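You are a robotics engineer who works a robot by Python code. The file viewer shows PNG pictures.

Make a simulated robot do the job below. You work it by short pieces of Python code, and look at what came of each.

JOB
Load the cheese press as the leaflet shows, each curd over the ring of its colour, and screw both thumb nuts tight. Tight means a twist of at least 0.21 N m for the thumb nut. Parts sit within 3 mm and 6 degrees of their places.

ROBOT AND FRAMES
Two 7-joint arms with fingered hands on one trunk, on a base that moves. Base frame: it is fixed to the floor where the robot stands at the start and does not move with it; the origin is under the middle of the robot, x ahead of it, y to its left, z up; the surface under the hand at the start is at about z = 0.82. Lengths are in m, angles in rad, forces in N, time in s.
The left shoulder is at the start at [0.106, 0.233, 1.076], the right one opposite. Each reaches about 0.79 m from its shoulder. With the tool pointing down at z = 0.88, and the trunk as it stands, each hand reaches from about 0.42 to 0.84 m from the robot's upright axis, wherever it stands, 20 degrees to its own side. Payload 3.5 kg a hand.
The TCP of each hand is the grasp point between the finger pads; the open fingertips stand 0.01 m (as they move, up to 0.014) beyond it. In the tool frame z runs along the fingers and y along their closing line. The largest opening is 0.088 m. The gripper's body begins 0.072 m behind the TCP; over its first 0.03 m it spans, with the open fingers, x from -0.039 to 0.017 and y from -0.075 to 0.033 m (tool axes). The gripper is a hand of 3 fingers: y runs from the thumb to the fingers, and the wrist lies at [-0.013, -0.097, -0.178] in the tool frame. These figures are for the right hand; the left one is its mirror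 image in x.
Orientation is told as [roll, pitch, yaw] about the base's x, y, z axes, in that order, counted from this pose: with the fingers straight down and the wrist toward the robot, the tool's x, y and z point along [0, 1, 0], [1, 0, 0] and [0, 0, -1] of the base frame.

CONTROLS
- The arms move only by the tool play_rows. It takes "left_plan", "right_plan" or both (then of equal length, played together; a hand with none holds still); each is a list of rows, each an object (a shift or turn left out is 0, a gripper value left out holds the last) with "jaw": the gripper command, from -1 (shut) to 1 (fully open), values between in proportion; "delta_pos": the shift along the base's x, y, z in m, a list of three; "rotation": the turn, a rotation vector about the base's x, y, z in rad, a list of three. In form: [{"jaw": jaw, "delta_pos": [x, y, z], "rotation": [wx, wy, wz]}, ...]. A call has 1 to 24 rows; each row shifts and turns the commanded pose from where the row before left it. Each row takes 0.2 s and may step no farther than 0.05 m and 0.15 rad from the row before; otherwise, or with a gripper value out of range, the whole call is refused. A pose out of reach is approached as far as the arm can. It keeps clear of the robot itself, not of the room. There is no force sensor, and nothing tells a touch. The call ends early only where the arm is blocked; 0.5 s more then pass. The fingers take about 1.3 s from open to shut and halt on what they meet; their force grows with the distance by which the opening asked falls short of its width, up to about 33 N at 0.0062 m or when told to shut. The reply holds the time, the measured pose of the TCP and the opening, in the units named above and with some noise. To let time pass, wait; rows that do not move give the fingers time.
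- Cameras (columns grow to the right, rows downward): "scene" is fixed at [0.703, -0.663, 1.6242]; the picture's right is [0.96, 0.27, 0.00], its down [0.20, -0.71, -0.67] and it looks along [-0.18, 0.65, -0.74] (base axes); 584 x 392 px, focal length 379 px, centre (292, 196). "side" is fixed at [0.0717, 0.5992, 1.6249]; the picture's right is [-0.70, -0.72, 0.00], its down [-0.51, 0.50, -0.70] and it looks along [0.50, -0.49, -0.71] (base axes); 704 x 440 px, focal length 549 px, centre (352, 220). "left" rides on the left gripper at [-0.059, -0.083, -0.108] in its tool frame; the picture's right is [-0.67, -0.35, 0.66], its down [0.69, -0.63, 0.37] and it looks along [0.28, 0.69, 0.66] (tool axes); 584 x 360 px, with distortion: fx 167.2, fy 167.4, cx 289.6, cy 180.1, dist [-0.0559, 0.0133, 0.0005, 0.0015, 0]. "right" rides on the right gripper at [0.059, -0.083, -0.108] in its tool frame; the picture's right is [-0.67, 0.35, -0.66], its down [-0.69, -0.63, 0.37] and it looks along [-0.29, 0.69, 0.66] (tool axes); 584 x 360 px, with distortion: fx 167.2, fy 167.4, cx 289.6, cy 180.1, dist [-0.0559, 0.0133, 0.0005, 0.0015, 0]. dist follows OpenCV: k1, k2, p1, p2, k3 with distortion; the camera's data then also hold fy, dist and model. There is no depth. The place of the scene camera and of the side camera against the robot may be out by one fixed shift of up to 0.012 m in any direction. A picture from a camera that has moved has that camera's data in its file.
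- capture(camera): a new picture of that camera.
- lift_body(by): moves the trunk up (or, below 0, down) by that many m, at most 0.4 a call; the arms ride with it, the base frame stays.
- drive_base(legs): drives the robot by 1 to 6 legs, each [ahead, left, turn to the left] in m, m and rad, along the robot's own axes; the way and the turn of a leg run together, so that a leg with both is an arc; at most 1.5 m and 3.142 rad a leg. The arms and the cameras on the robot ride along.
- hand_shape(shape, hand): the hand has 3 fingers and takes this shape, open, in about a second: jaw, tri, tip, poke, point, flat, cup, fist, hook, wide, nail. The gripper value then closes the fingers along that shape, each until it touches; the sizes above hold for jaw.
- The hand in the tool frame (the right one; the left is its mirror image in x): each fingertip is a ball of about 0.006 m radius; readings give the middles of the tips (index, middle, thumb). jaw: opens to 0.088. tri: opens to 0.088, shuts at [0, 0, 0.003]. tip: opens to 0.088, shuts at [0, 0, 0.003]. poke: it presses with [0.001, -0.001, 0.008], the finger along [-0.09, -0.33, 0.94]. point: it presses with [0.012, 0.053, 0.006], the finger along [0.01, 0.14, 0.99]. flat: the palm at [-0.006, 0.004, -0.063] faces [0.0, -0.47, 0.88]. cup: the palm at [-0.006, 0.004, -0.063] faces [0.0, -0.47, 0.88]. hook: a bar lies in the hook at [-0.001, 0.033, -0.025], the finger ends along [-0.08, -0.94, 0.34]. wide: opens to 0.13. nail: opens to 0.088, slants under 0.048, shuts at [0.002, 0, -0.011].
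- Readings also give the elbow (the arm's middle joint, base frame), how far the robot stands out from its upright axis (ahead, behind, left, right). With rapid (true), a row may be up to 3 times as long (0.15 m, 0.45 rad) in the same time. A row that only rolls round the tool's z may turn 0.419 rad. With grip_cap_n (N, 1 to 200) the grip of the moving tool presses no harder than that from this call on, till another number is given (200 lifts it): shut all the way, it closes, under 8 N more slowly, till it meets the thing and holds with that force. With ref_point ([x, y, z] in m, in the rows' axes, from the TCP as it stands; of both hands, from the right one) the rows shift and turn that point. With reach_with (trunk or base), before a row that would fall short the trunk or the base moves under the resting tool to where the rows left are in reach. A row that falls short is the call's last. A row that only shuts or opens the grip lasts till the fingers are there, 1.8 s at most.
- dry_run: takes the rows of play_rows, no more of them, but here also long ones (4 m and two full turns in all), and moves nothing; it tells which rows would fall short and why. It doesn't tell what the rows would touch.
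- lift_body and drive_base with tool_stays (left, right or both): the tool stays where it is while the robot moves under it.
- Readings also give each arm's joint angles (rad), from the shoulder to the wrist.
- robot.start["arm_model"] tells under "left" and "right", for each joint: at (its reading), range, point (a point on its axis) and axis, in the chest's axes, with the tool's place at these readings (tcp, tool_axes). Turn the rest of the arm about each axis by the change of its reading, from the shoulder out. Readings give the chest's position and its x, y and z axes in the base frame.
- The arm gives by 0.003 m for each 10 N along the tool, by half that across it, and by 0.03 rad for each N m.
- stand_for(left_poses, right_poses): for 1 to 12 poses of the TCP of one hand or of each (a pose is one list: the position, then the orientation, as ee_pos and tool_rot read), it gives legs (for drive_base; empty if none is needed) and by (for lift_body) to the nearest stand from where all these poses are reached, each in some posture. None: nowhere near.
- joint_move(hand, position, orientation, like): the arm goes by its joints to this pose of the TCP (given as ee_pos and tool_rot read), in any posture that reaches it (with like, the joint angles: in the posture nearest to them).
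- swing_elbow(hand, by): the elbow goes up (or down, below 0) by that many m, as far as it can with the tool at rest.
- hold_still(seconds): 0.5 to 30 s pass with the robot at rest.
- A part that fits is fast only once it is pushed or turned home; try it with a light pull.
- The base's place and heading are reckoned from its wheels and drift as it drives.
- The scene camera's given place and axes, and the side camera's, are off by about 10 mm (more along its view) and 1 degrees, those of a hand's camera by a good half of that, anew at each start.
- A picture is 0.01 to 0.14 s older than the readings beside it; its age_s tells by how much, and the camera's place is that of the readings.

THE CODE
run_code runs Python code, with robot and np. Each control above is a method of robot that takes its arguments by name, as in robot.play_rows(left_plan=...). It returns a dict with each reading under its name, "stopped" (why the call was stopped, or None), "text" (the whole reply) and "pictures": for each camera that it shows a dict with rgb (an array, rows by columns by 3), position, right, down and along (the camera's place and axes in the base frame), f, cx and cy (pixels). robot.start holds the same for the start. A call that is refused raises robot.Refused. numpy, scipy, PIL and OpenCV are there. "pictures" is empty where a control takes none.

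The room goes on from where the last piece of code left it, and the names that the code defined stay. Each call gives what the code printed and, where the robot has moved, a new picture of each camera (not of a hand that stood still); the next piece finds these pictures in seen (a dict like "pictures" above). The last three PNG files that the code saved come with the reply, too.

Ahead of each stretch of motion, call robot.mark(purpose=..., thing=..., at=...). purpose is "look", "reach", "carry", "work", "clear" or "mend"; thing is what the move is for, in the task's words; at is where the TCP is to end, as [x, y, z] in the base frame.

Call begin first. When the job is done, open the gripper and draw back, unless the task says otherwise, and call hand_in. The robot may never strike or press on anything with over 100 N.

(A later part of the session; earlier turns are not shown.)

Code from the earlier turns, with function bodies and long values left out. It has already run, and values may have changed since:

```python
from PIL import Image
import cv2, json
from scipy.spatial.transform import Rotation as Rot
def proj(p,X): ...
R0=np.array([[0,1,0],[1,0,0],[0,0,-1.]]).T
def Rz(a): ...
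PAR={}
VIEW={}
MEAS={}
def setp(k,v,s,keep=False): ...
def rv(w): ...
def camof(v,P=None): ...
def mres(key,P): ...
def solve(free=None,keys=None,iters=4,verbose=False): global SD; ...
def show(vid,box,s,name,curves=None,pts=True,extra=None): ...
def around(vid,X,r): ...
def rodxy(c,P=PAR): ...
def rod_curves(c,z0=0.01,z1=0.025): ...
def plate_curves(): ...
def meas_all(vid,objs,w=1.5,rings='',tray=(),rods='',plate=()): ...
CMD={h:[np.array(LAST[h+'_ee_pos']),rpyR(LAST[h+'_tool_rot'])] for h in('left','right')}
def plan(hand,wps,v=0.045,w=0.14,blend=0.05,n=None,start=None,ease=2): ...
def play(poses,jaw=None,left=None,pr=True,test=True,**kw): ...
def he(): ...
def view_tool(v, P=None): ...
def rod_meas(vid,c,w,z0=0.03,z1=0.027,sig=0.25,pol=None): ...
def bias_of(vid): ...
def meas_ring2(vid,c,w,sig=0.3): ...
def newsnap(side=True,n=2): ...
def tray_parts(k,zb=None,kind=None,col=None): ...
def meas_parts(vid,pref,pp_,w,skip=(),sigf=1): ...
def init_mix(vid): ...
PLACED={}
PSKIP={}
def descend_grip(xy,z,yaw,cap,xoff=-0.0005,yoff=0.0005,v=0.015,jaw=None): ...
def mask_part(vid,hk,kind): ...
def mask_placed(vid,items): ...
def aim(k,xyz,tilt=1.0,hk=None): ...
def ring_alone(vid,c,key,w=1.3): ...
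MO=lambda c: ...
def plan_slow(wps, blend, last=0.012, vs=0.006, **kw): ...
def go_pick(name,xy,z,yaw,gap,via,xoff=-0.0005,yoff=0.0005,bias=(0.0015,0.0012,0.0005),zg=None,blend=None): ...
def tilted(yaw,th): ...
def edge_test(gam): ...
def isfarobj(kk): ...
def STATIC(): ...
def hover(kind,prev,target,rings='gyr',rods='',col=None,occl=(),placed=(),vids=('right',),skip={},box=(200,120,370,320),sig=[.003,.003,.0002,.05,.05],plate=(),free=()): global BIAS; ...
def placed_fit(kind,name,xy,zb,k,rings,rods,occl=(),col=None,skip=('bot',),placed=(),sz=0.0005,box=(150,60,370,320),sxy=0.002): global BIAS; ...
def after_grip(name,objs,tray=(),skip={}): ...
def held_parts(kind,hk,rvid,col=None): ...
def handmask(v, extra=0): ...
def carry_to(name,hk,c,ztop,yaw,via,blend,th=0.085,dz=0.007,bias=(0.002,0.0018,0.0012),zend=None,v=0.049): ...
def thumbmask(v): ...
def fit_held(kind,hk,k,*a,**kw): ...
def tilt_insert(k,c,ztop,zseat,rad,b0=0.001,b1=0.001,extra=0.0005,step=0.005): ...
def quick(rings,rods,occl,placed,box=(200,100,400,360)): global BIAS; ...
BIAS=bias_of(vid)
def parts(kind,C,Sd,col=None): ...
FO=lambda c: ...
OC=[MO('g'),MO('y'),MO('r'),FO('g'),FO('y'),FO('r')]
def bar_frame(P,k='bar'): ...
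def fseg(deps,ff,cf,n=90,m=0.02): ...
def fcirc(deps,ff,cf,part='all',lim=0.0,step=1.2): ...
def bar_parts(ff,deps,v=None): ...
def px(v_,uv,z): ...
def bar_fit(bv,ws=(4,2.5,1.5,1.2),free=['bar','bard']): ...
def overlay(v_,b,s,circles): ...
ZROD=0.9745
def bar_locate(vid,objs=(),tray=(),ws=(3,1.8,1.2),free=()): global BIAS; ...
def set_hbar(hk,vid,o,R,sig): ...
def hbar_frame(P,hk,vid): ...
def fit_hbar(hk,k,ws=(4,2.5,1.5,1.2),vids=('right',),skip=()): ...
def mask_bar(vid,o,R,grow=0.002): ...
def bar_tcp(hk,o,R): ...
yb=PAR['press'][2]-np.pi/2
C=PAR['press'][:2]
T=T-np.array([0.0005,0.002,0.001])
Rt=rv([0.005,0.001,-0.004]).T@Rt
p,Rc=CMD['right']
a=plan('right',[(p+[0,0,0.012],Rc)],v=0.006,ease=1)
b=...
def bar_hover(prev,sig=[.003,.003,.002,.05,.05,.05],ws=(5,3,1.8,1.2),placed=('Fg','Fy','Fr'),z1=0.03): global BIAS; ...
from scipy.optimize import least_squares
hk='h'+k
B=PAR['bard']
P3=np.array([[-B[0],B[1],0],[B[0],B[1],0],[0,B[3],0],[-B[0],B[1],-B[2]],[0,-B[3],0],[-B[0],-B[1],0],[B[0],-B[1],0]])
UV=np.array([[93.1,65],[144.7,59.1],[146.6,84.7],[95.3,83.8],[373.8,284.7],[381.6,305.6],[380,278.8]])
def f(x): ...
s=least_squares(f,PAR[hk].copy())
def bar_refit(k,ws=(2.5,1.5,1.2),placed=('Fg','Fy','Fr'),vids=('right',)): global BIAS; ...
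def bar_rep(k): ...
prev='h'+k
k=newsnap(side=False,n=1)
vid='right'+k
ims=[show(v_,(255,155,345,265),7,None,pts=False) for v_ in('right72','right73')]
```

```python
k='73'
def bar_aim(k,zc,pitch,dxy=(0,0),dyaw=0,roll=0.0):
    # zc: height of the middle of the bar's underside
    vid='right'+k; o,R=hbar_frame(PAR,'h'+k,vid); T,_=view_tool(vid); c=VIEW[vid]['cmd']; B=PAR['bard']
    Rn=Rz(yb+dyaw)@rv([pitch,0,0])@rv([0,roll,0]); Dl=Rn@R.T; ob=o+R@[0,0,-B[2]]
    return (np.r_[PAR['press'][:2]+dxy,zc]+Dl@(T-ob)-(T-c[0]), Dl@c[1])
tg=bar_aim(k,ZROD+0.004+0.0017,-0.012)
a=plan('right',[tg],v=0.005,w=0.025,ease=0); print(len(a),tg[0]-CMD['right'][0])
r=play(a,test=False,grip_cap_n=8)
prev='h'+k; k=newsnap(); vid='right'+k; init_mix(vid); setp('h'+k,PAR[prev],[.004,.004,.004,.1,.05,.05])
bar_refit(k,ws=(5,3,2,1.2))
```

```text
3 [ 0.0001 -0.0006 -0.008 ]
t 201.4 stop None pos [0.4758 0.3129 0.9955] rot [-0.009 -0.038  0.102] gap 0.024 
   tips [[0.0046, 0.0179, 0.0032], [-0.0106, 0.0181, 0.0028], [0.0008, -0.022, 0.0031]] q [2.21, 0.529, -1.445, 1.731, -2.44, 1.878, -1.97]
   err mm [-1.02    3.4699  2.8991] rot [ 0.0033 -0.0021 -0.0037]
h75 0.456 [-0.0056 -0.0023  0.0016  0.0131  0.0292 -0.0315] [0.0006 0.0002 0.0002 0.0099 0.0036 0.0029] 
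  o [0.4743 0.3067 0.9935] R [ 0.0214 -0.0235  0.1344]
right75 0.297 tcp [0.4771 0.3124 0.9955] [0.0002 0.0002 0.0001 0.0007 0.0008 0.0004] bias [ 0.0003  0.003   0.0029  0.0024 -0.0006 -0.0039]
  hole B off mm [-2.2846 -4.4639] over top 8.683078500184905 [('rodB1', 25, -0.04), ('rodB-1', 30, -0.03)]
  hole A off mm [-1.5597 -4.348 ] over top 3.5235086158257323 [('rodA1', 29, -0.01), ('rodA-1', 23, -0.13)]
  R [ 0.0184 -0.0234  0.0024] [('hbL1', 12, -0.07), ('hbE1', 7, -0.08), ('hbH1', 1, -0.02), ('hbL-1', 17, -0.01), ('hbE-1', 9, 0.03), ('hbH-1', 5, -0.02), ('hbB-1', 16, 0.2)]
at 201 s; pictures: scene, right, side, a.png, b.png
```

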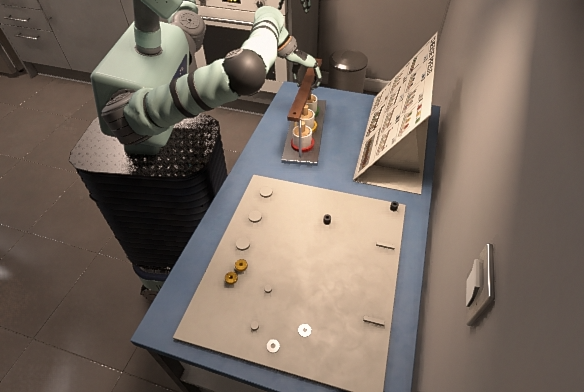

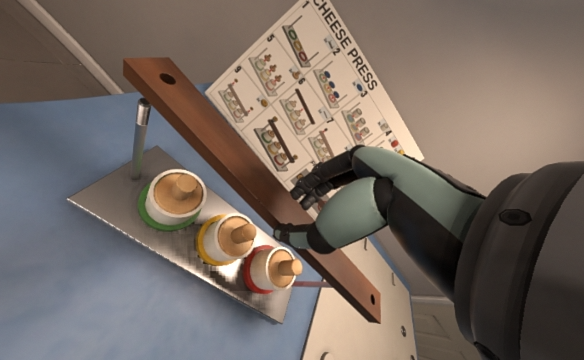

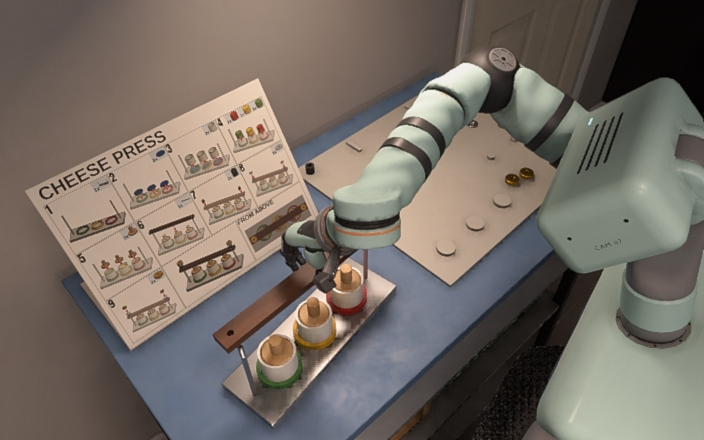

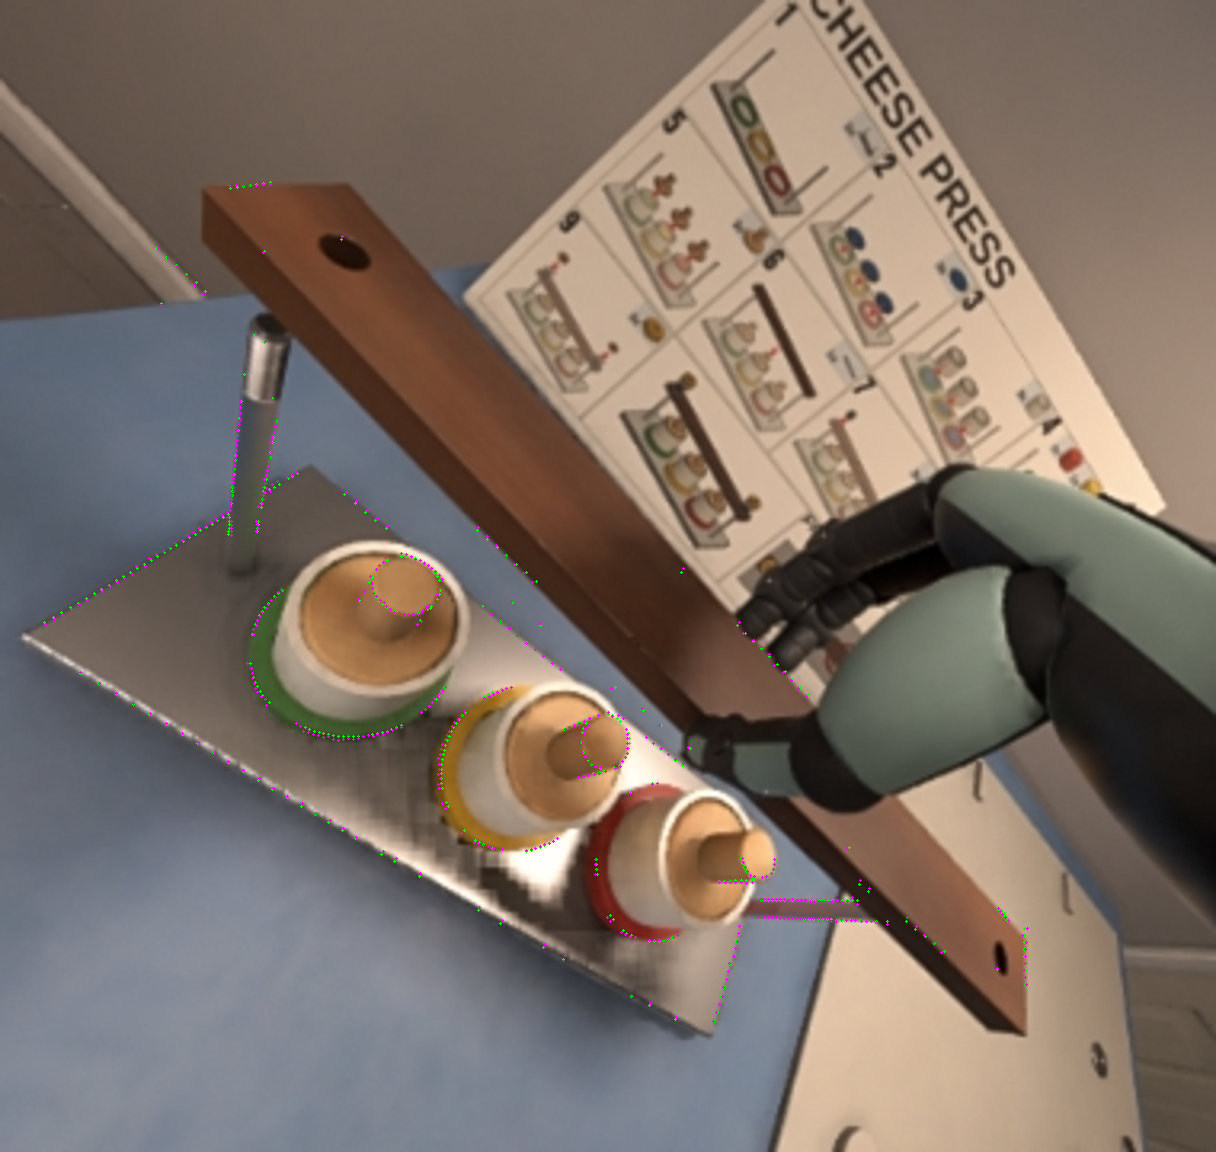

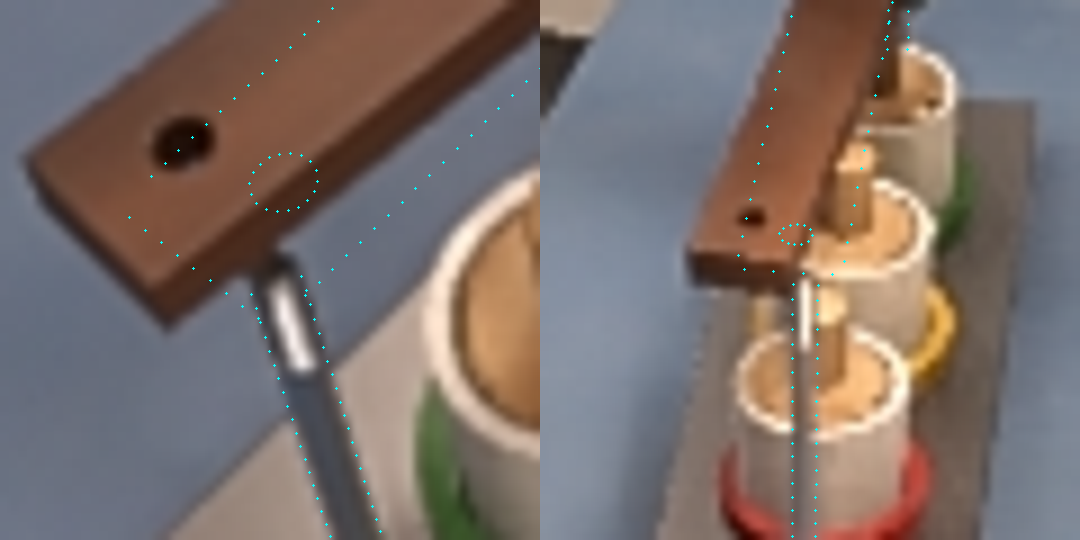

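```python
def bar_pnp(k,picks):
    vid='right'+k; hk='h'+k; B=PAR['bard']
    P3=np.array([[-B[0],B[1],0],[B[0],B[1],0],[0,B[3],0],[-B[0],B[1],-B[2]],[0,-B[3],0],[-B[0],-B[1],0],[B[0],-B[1],0]])
    UV=np.array(picks)/3.2+[60,0]
    def f(x):
        PAR[hk][:]=x; o,R=hbar_frame(PAR,hk,vid); return (proj(camof(VIEW[vid]),o+P3@R.T)-UV).ravel()
    s=least_squares(f,PAR[hk].copy()); print(s.x,s.fun.round(1))
    setp(hk,s.x,[.004,.004,.004,.1,.05,.05])
bar_pnp(k,[(203,188),(349,184),(345,252),(203,238),(1001,959),(1026,1035),(1023,937)])
bar_refit(k)
ims=[show(v_,(255,155,345,265),7,None,pts=False) for v_ in('right73','right'+k)]
Image.fromarray(np.hstack(ims)).save('c.png')
```

```text
[-0.0004  0.0006  0.0033  0.0429  0.0023  0.0828] [ 0.2 -0.6 -0.  -0.1  0.1  0.2 -0.2  0.5 -0.4 -0.6 -0.1  0.4  0.5  0.2]
h75 0.107 [-0.0014 -0.      0.0027  0.0436  0.0068  0.0784] [0.0004 0.0001 0.0001 0.0046 0.0021 0.0018] 
  o [0.4773 0.311  0.9928] R [-0.0019  0.0067  0.0232]
right75 0.164 tcp [0.4771 0.3124 0.9955] [0.0002 0.0002 0.0001 0.0007 0.0008 0.0004] bias [ 0.0003  0.003   0.0029  0.0025 -0.0006 -0.004 ]
  hole B off mm [14.6955  0.9294] over top 4.769560726824995 [('rodB1', 35, -0.05), ('rodB-1', 30, -0.02)]
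  hole A off mm [-15.5363  -1.4359] over top 5.254647663195389 [('rodA1', 25, -0.0), ('rodA-1', 20, -0.12)]
  R [-0.0014  0.0069 -0.1082] [('hbL1', 62, -0.02), ('hbE1', 19, 0.03), ('hbH1', 35, -0.14), ('hbL-1', 75, -0.05), ('hbE-1', 12, 0.03), ('hbH-1', 20, -0.15), ('hbB-1', 76, 0.11)]
at 201 s; pictures: a.png, b.png, c.png
```

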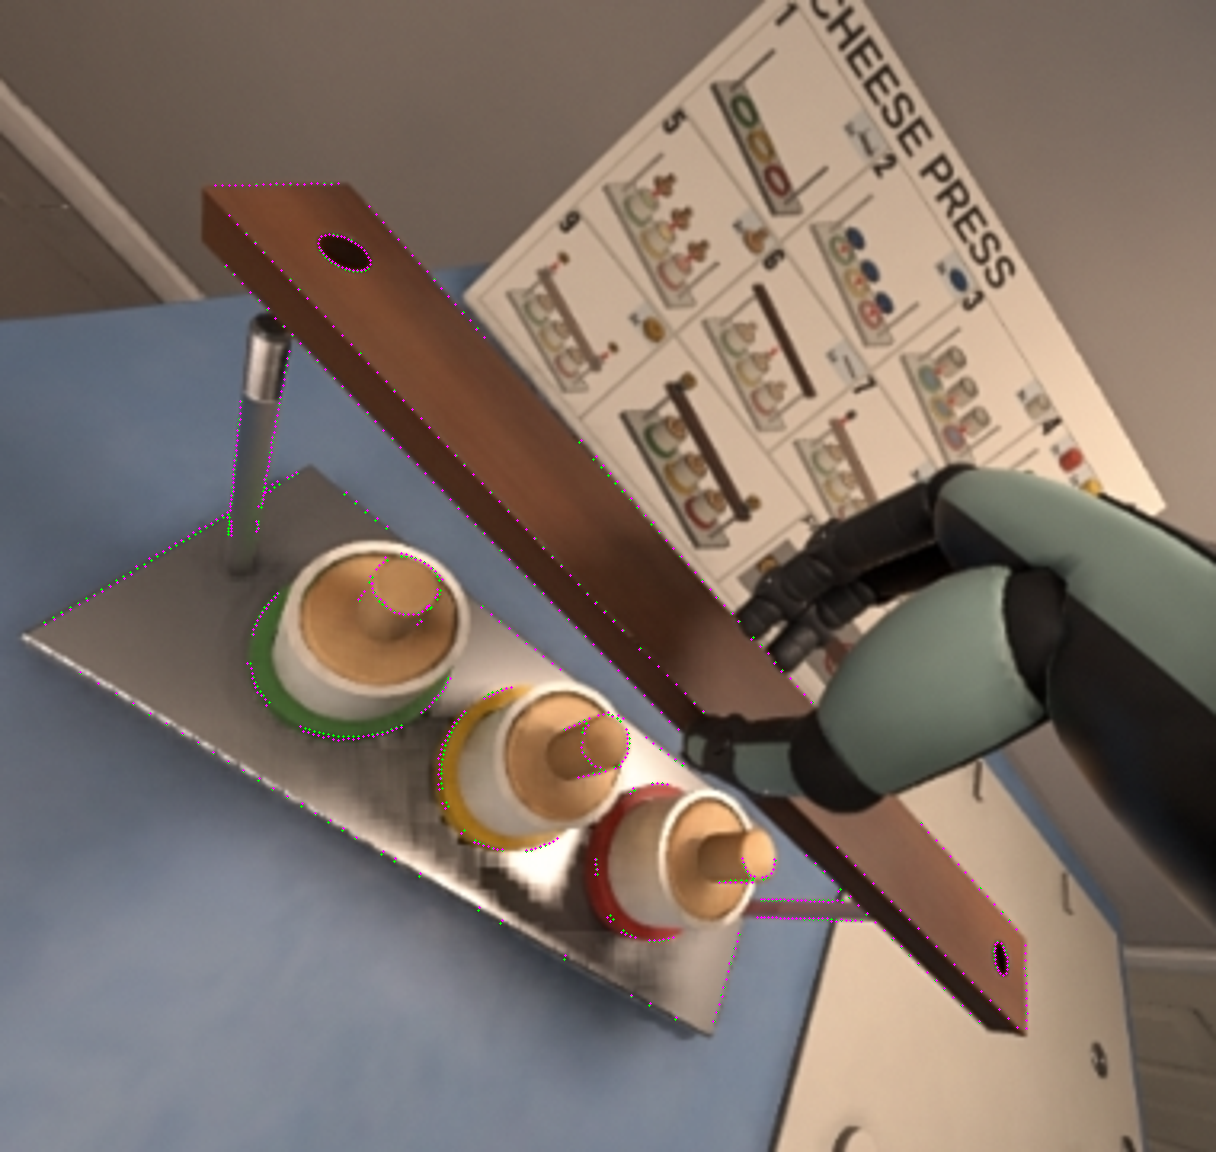

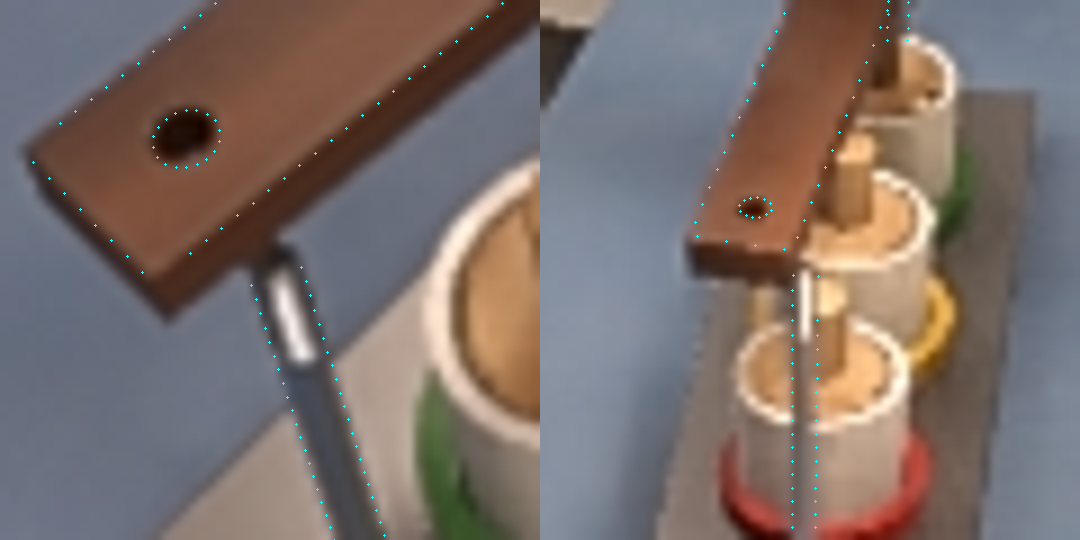

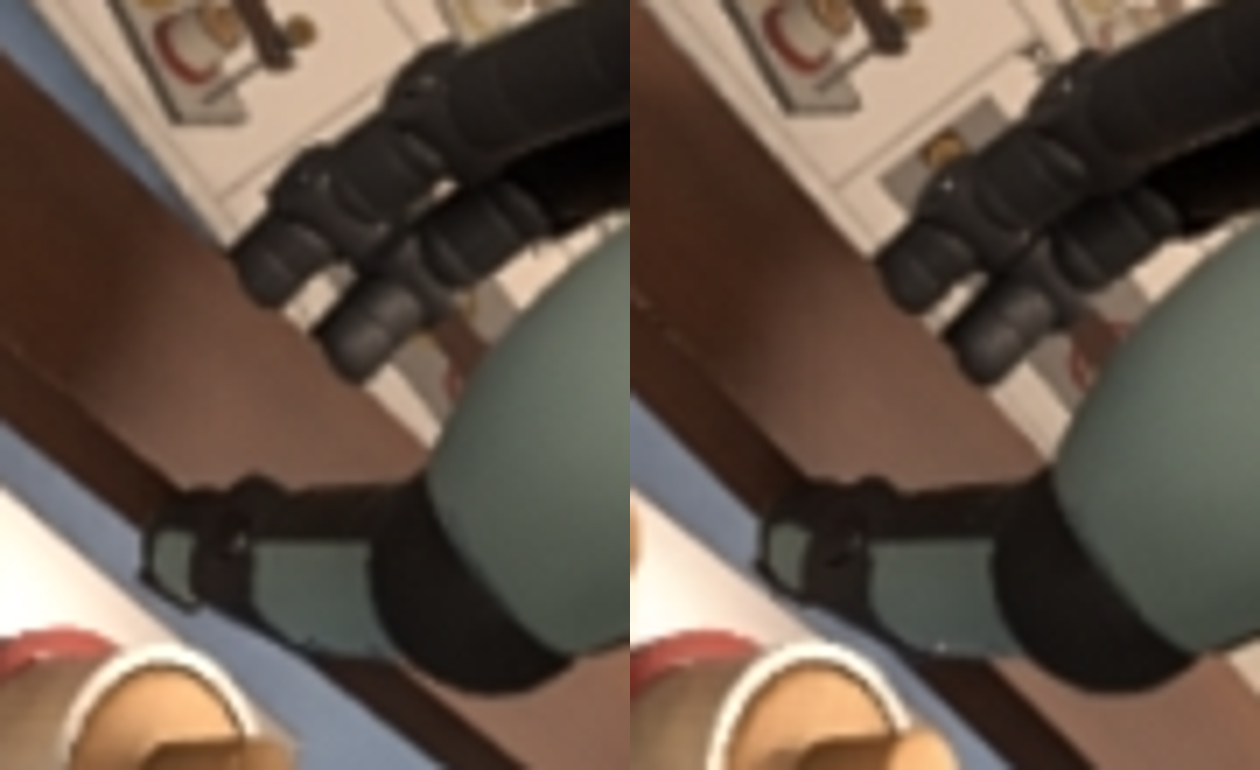

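```python
def bar_init(k,prev):
    vid='right'+k; hk='h'+k; h0=PAR[prev].copy(); setp(hk,h0,[.004,.004,.004,.1,.05,.05]); v=VIEW[vid]; q=camof(v); B=PAR['bard']
    t=np.linspace(0,6.283,9)[:-1]; ring=np.stack([np.cos(t),np.sin(t),0*t],1); best=(-1e9,)
    for dz in(-0.002,0,0.002):
      for a in np.arange(-0.15,0.151,0.006):
        for b in np.arange(-0.07,0.071,0.007):
            PAR[hk][:]=h0+[0,0,dz,0,b,a]; o,R=hbar_frame(PAR,hk,vid); s=0
            for sg in(1,-1):
                c=np.array([0,sg*B[3],0]); uv=proj(q,o+np.r_[c+0.003*ring,c+0.008*ring]@R.T)
                L=v['rgb'][np.clip(uv[:,1].astype(int),0,359),np.clip(uv[:,0].astype(int),0,583),0].astype(float); s+=np.median(L[8:])-L[:8].mean()
            if s>best[0]: best=(s,PAR[hk].copy())
    setp(hk,best[1],[.004,.004,.004,.1,.05,.05]); print('init',best)
def bar_look(prev):
    k=newsnap(); init_mix('right'+k); bar_init(k,prev); bar_refit(k,ws=(3,2,1.2)); return k
tg=bar_aim(k,ZROD+0.003+0.0017,-0.012)
p,Rc=CMD['right']
a=plan('right',[tg],v=0.005,w=0.04,ease=1); print(len(a),tg[0]-CMD['right'][0])
r=play(a,test=False)
k=bar_look('h'+k)
```

```text
4 [ 0.0001  0.0004 -0.0003]
t 202.5 stop None pos [0.4757 0.3128 0.9945] rot [-0.022 -0.042  0.211] gap 0.0243 
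   tips [[0.0055, 0.0176, 0.0036], [-0.011, 0.018, 0.0042], [-0.0002, -0.0224, 0.0034]] q [2.192, 0.555, -1.435, 1.766, -2.436, 1.813, -2.028]
   err mm [-1.261   2.9885  2.2273] rot [ 0.001  -0.0004 -0.0035]
init (np.float64(192.875), array([-0.0014, -0.    ,  0.0027,  0.0436,  0.0068,  0.0364]))
h76 0.083 [-0.0017 -0.0004  0.0031  0.0295  0.0095  0.0336] [0.0003 0.0001 0.0001 0.0045 0.0019 0.0016] 
  o [0.4762 0.3107 0.9921] R [-0.0102 -0.0146  0.1772]
right76 0.16 tcp [0.4764 0.3122 0.9948] [0.0002 0.0002 0.0001 0.0007 0.0008 0.0005] bias [-0.0006  0.0023  0.0025  0.0006 -0.0033 -0.0072]
  hole B off mm [-6.7099 -1.9202] over top 2.2040688506480555 [('rodB1', 25, 0.07), ('rodB-1', 27, 0.01)]
  hole A off mm [ 4.8368 -0.1569] over top 5.695144392786067 [('rodA1', 37, -0.16), ('rodA-1', 32, -0.08)]
  R [-0.0121 -0.0161  0.0418] [('hbL1', 73, -0.07), ('hbE1', 20, -0.02), ('hbH1', 38, -0.11), ('hbL-1', 77, -0.02), ('hbE-1', 12, -0.04), ('hbH-1', 19, -0.2), ('hbB-1', 76, 0.04)]
at 203 s; pictures: scene, right, side, a.png, b.png
```

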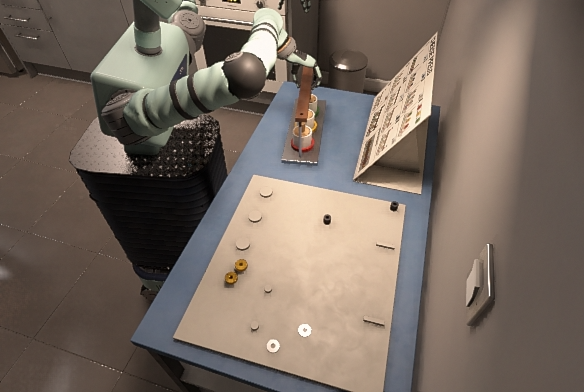

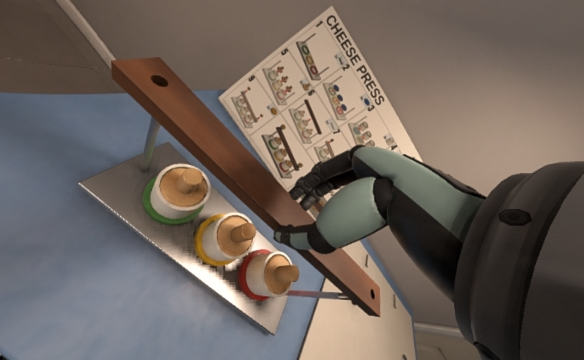

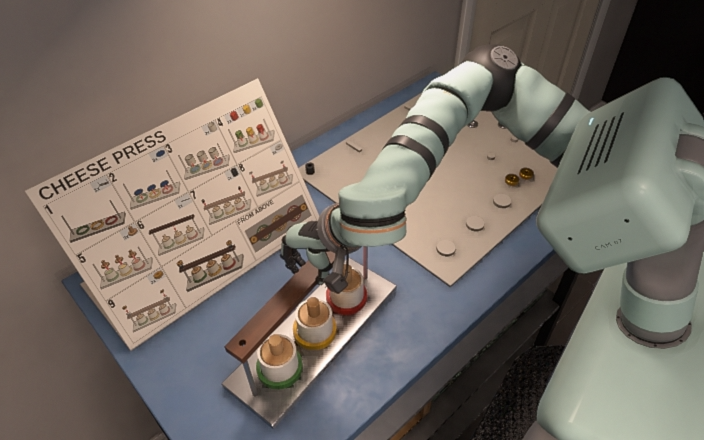

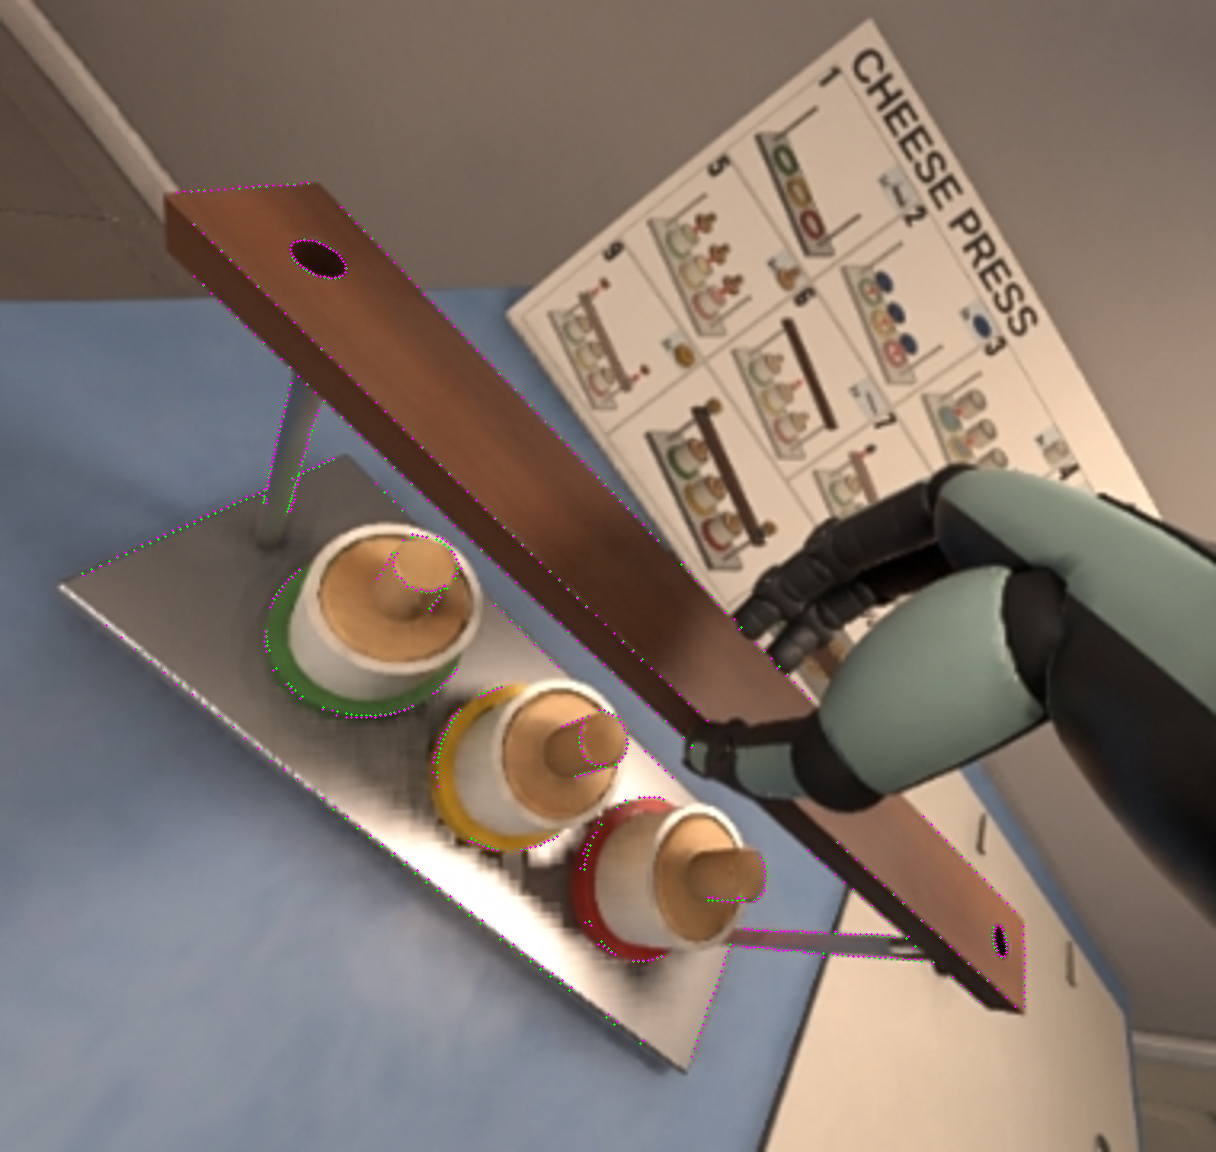

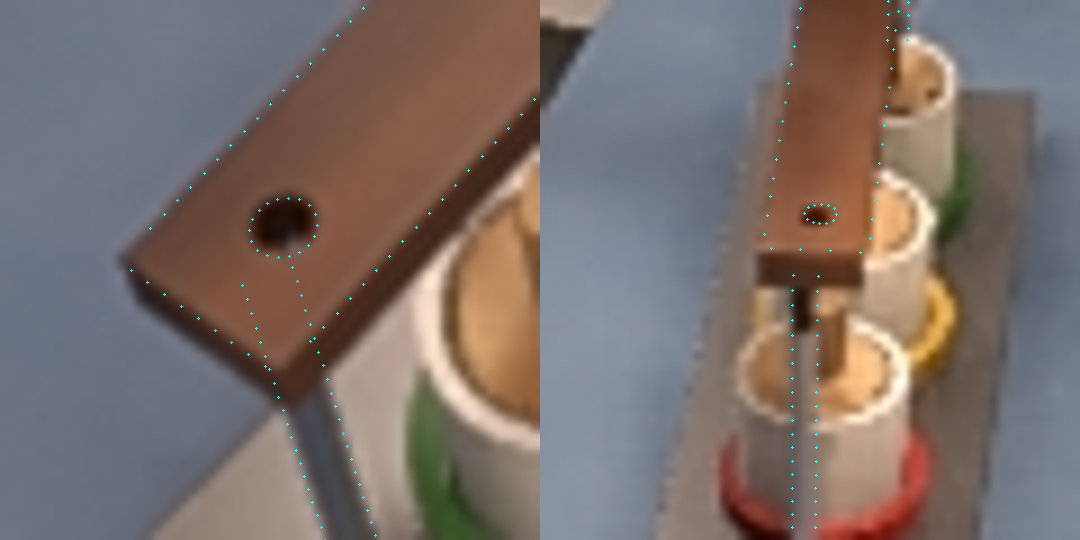

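```python
tg=bar_aim(k,ZROD+0.002+0.0017,-0.012,roll=-0.008)
a=plan('right',[tg],v=0.005,w=0.02,ease=1); print(len(a),tg[0]-CMD['right'][0])
r=play(a,test=False)
k=bar_look('h'+k)
```

```text
4 [ 0.0011  0.0011 -0.0002]
t 203.5 stop None pos [0.4775 0.3129 0.9925] rot [-0.018 -0.035  0.172] gap 0.0243 
   tips [[0.0055, 0.0176, 0.0036], [-0.011, 0.018, 0.0042], [-0.0002, -0.0224, 0.0034]] q [2.197, 0.541, -1.442, 1.744, -2.433, 1.833, -2.009]
   err mm [-0.6068  2.0293  0.4768] rot [ 0.0043 -0.0006 -0.0006]
init (np.float64(187.875), array([-0.0017, -0.0004,  0.0031,  0.0295,  0.0165,  0.0276]))
h77 0.093 [-0.0017 -0.0004  0.0031  0.0319  0.0175  0.0324] [0.0003 0.0001 0.0001 0.0046 0.0019 0.0016] 
  o [0.4779 0.3113 0.9895] R [ 0.0011 -0.0045  0.1389]
right77 0.145 tcp [0.4779 0.3135 0.994 ] [0.0002 0.0002 0.0001 0.0007 0.0008 0.0004] bias [-0.0002  0.0026  0.002   0.0062 -0.0018  0.0009]
  hole B off mm [-1.0449  0.3543] over top 3.4384553092113856 [('rodB1', 27, -0.03), ('rodB-1', 30, 0.11)]
  hole A off mm [1.5972 0.6877] over top 2.9028262695669493 [('rodA1', 34, 0.01), ('rodA-1', 30, -0.0)]
  R [ 0.0019 -0.0049  0.0095] [('hbL1', 72, -0.0), ('hbE1', 20, 0.06), ('hbH1', 38, -0.07), ('hbL-1', 76, -0.06), ('hbE-1', 12, -0.03), ('hbH-1', 19, -0.24), ('hbB-1', 76, 0.1)]
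at 204 s; pictures: scene, side, a.png, b.png
```

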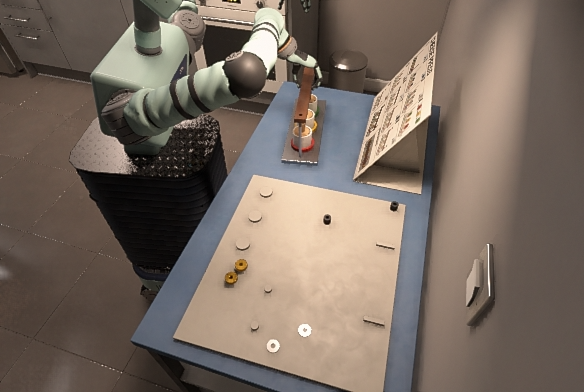

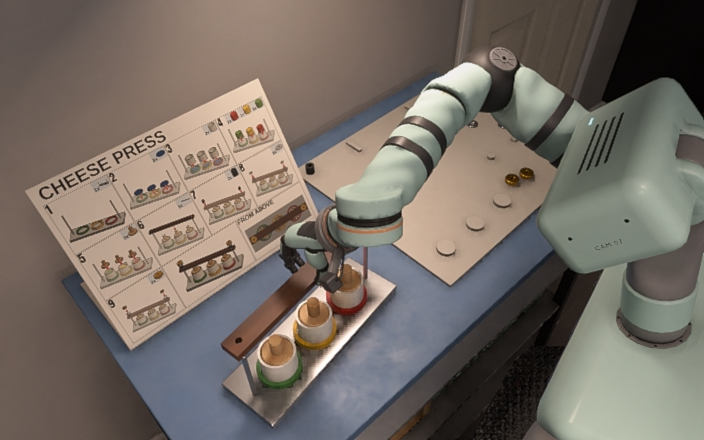

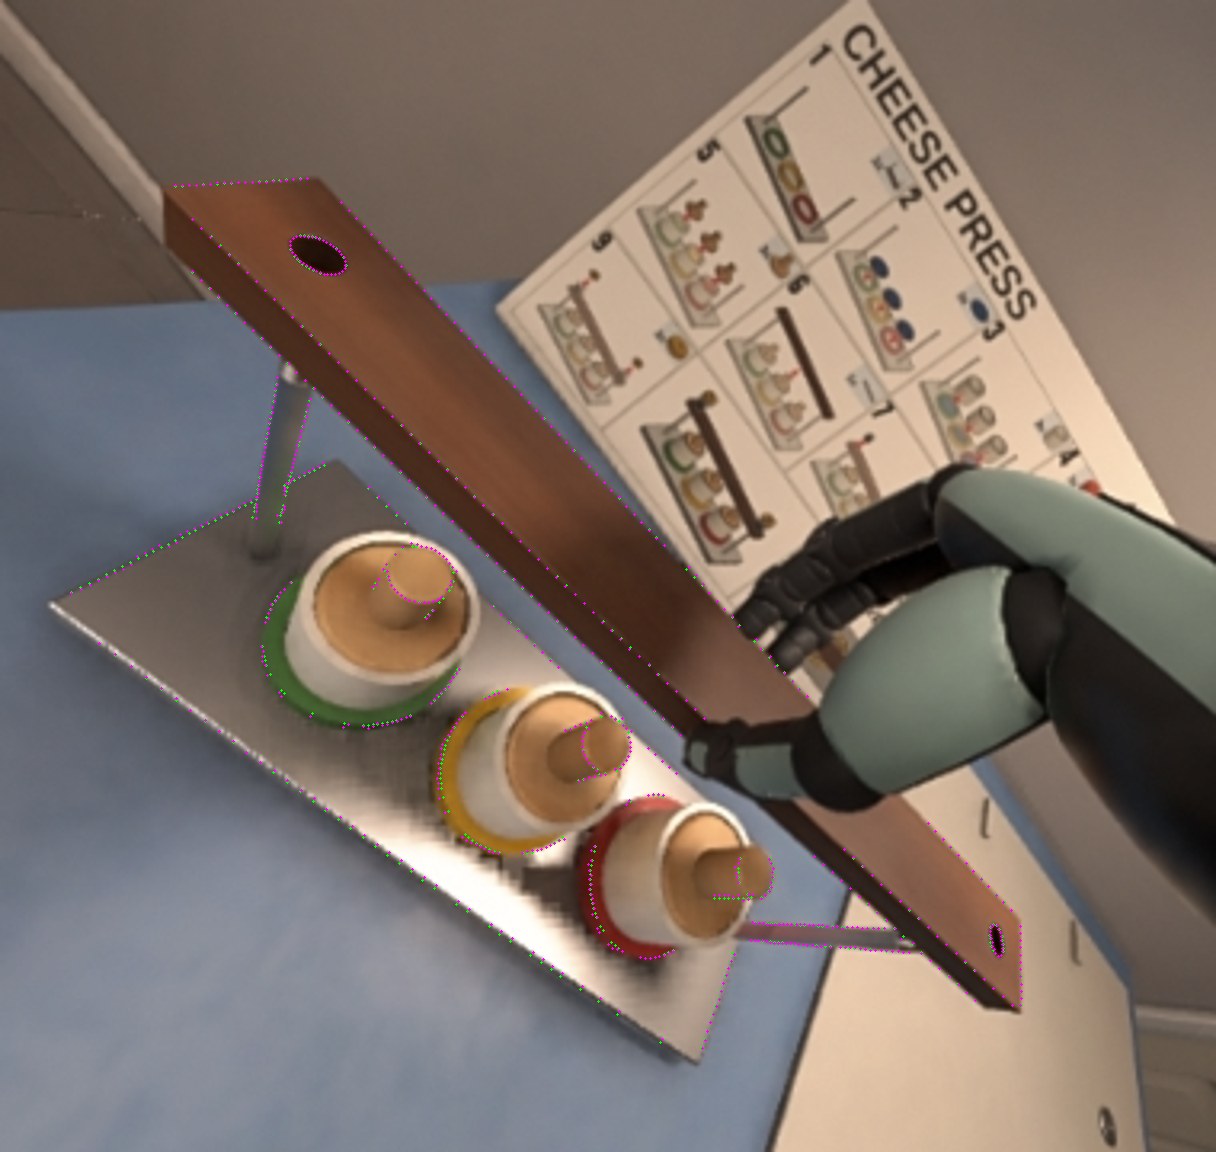

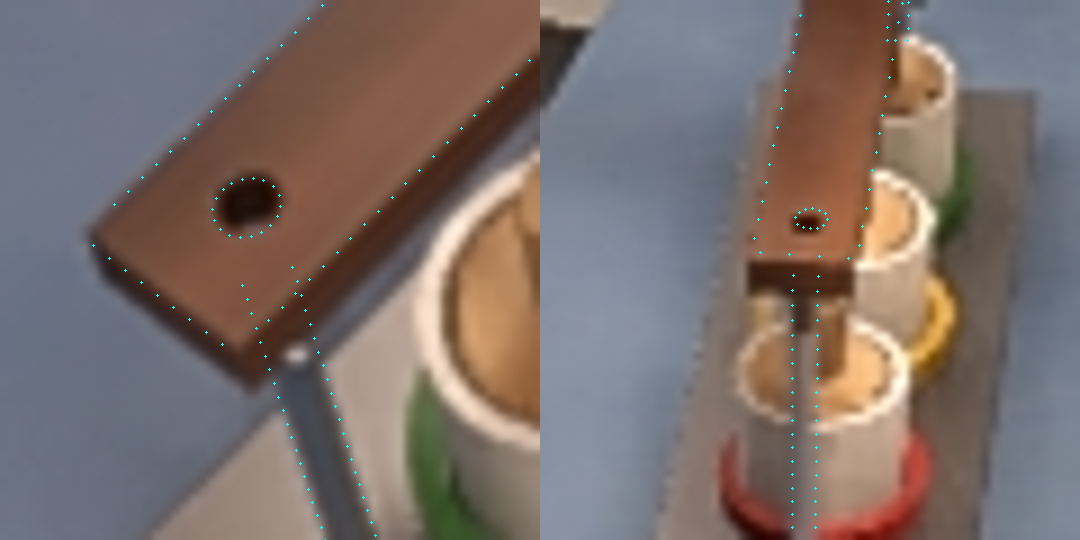

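```python
W=[bar_aim(k,z_,-0.001,dyaw=dy,roll=-0.004) for z_,dy in((ZROD+0.0025,0.0),(ZROD+0.0012,0),(ZROD-0.0003,0),(ZROD-0.002,0),(ZROD-0.0045,0))]
r=play(W,test=False)
k=bar_look('h'+k)
```

```text
t 205.1 stop None pos [0.4788 0.3131 0.9868] rot [-0.019 -0.036  0.16 ] gap 0.0243 
   tips [[0.0055, 0.0176, 0.0036], [-0.011, 0.018, 0.0042], [-0.0002, -0.0224, 0.0034]] q [2.189, 0.534, -1.452, 1.749, -2.442, 1.833, -1.988]
   err mm [0.9447 2.701  2.4527] rot [ 0.0064 -0.0023 -0.0031]
init (np.float64(187.25), array([-0.0017, -0.0004,  0.0031,  0.0319,  0.0105,  0.0324]))
h78 0.098 [-0.0018 -0.0005  0.0031  0.0336  0.014   0.0315] [0.0003 0.0001 0.0001 0.0045 0.0019 0.0017] 
  o [0.4779 0.3105 0.9827] R [-0.0037 -0.0031  0.1285]
right78 0.147 tcp [0.4777 0.3129 0.9861] [0.0002 0.0002 0.0001 0.0007 0.0008 0.0004] bias [-0.0001  0.0025  0.0017  0.0055 -0.0025 -0.0024]
  hole B off mm [ 0.4052 -0.1891] over top -5.465766940417338 [('rodB1', 23, -0.12), ('rodB-1', 26, 0.05)]
  hole A off mm [-0.2813 -0.3037] over top -3.995063818992284 [('rodA1', 31, -0.16), ('rodA-1', 25, -0.11)]
  R [-0.0052 -0.0028 -0.0025] [('hbL1', 74, -0.02), ('hbE1', 20, 0.01), ('hbH1', 38, -0.1), ('hbL-1', 76, -0.05), ('hbE-1', 12, -0.03), ('hbH-1', 19, -0.23), ('hbB-1', 78, 0.12)]
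at 205 s; pictures: scene, right, side, a.png, b.png
```

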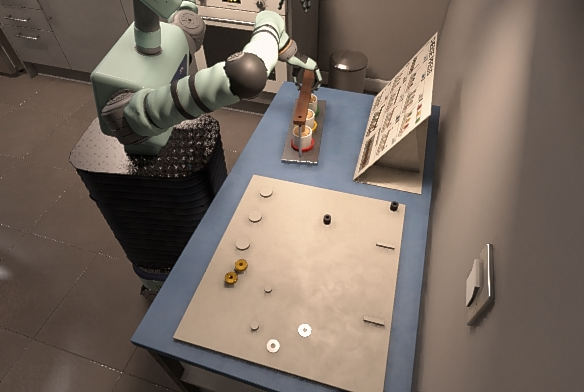

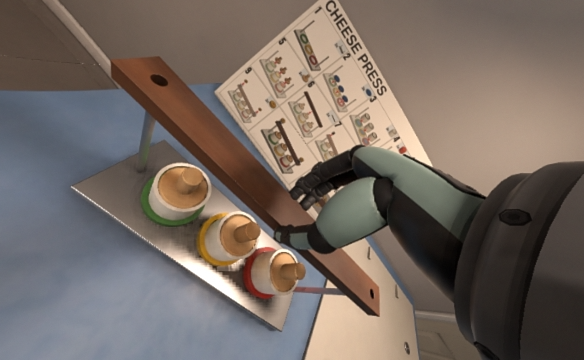

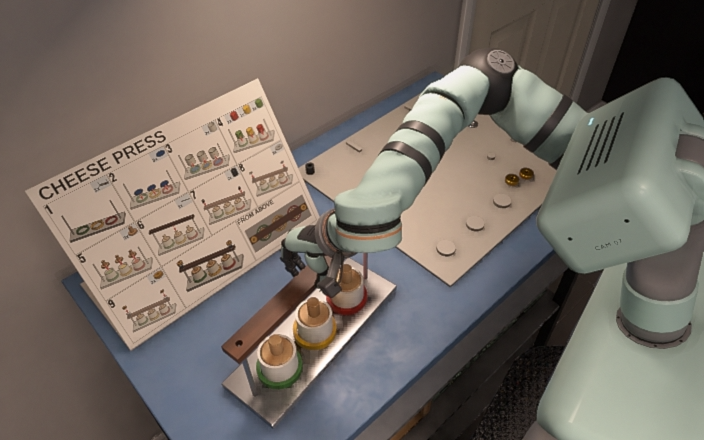

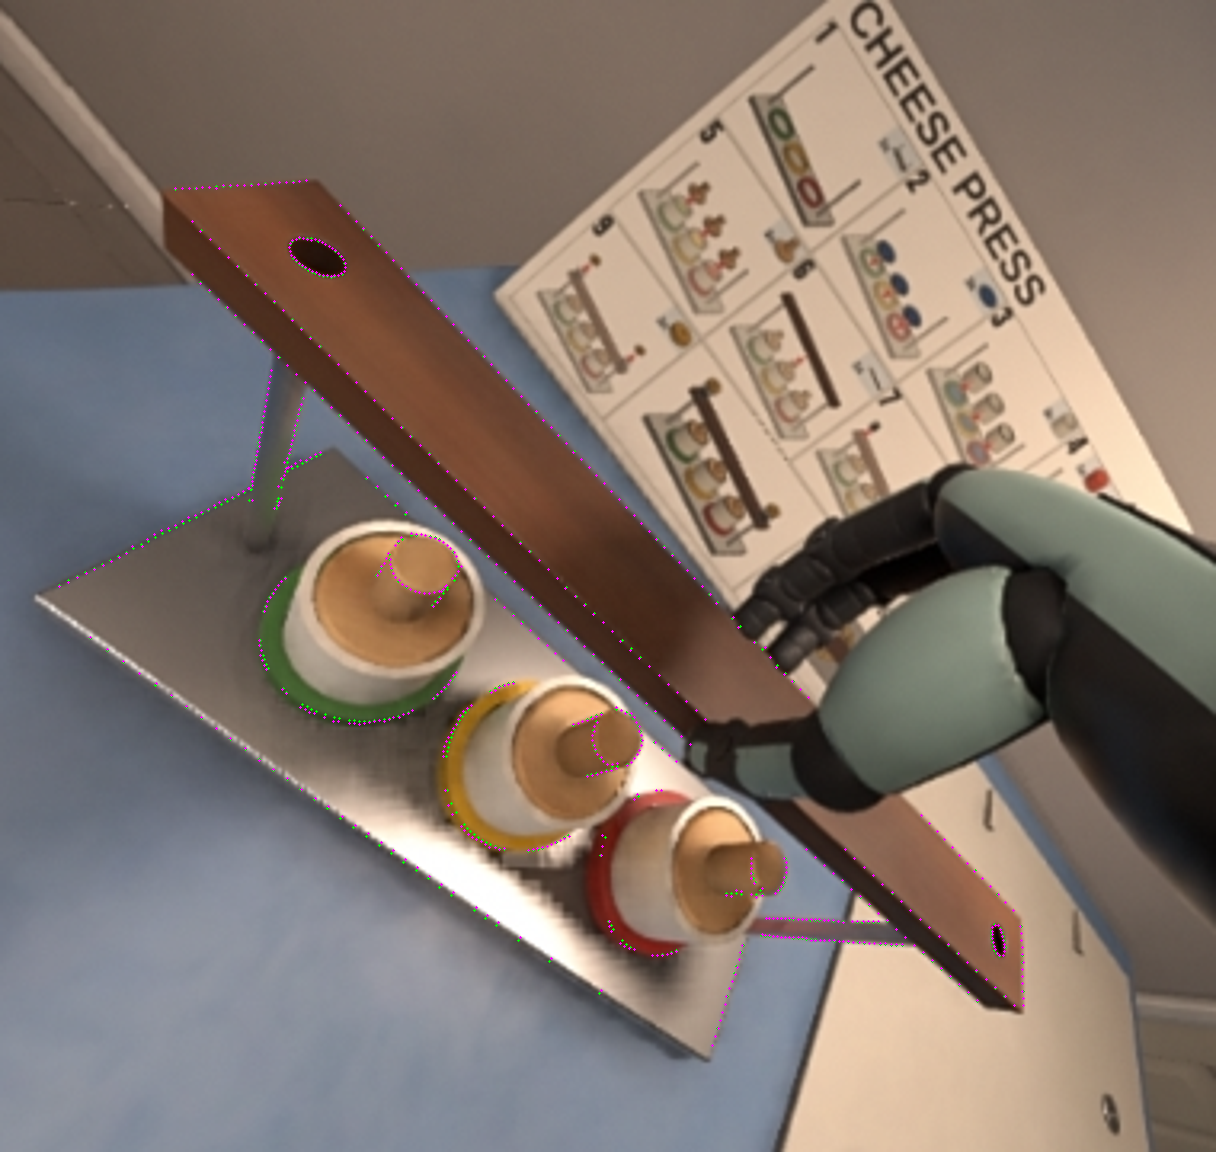

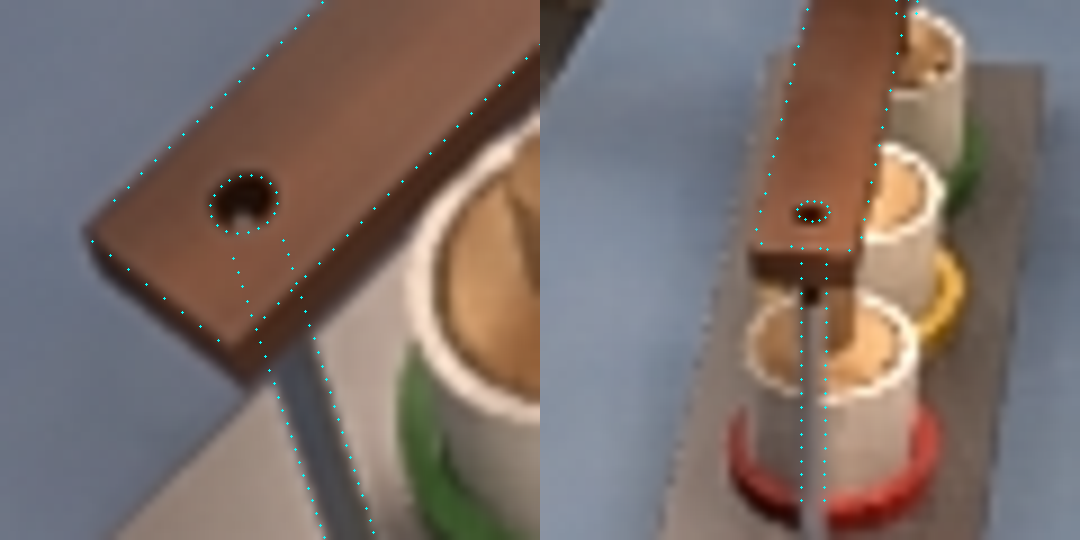

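```python
zs=[0.967,0.9625,0.956,0.949,0.942,0.935,0.929,0.9245,0.9215,0.9195,0.9187]
W=[bar_aim(k,z_,-0.005*max(0,1-i/3),dyaw=-0.001,roll=-0.002) for i,z_ in enumerate(zs)]
r=play(W)
k=bar_look('h'+k)
```

```text
t 207.6 stop None pos [0.4769 0.3117 0.9362] rot [-0.018 -0.035  0.16 ] gap 0.0262 
   tips [[0.0053, 0.0174, 0.0034], [-0.0078, 0.0177, 0.0024], [0.0003, -0.0212, 0.0017]] q [2.112, 0.501, -1.511, 1.78, -2.517, 1.782, -1.89]
   err mm [-0.9139  1.1377  2.9127] rot [ 0.0022 -0.0026 -0.0046]
init (np.float64(117.25), array([-0.0018, -0.0005,  0.0011,  0.0336, -0.056 ,  0.0375]))
h79 0.389 [ 0.0038  0.0019  0.003   0.0236 -0.0878  0.0662] [0.0009 0.0002 0.0003 0.0068 0.0048 0.0039] 
  o [0.4786 0.3159 0.9332] R [-0.1033 -0.0218  0.0923]
right79 0.338 tcp [0.4776 0.3127 0.935 ] [0.0001 0.0002 0.0001 0.0007 0.0007 0.0005] bias [-0.0002  0.0022  0.0017  0.0019 -0.0047 -0.0036]
  hole B off mm [7.3454 4.0008] over top -70.30350300541754 [('rodB1', 11, 0.28), ('rodB-1', 17, -0.05)]
  hole A off mm [-3.8458  4.2604] over top -41.043790359511 [('rodA1', 21, -0.34), ('rodA-1', 13, -0.05)]
  R [-0.1049 -0.0156 -0.0387] [('hbL1', 14, -0.01), ('hbE1', 3, 0.07), ('hbL-1', 20, -0.02), ('hbE-1', 4, 0.03), ('hbH-1', 8, 0.48), ('hbB-1', 27, -0.11)]
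at 208 s; pictures: scene, right, side, a.png, b.png
```

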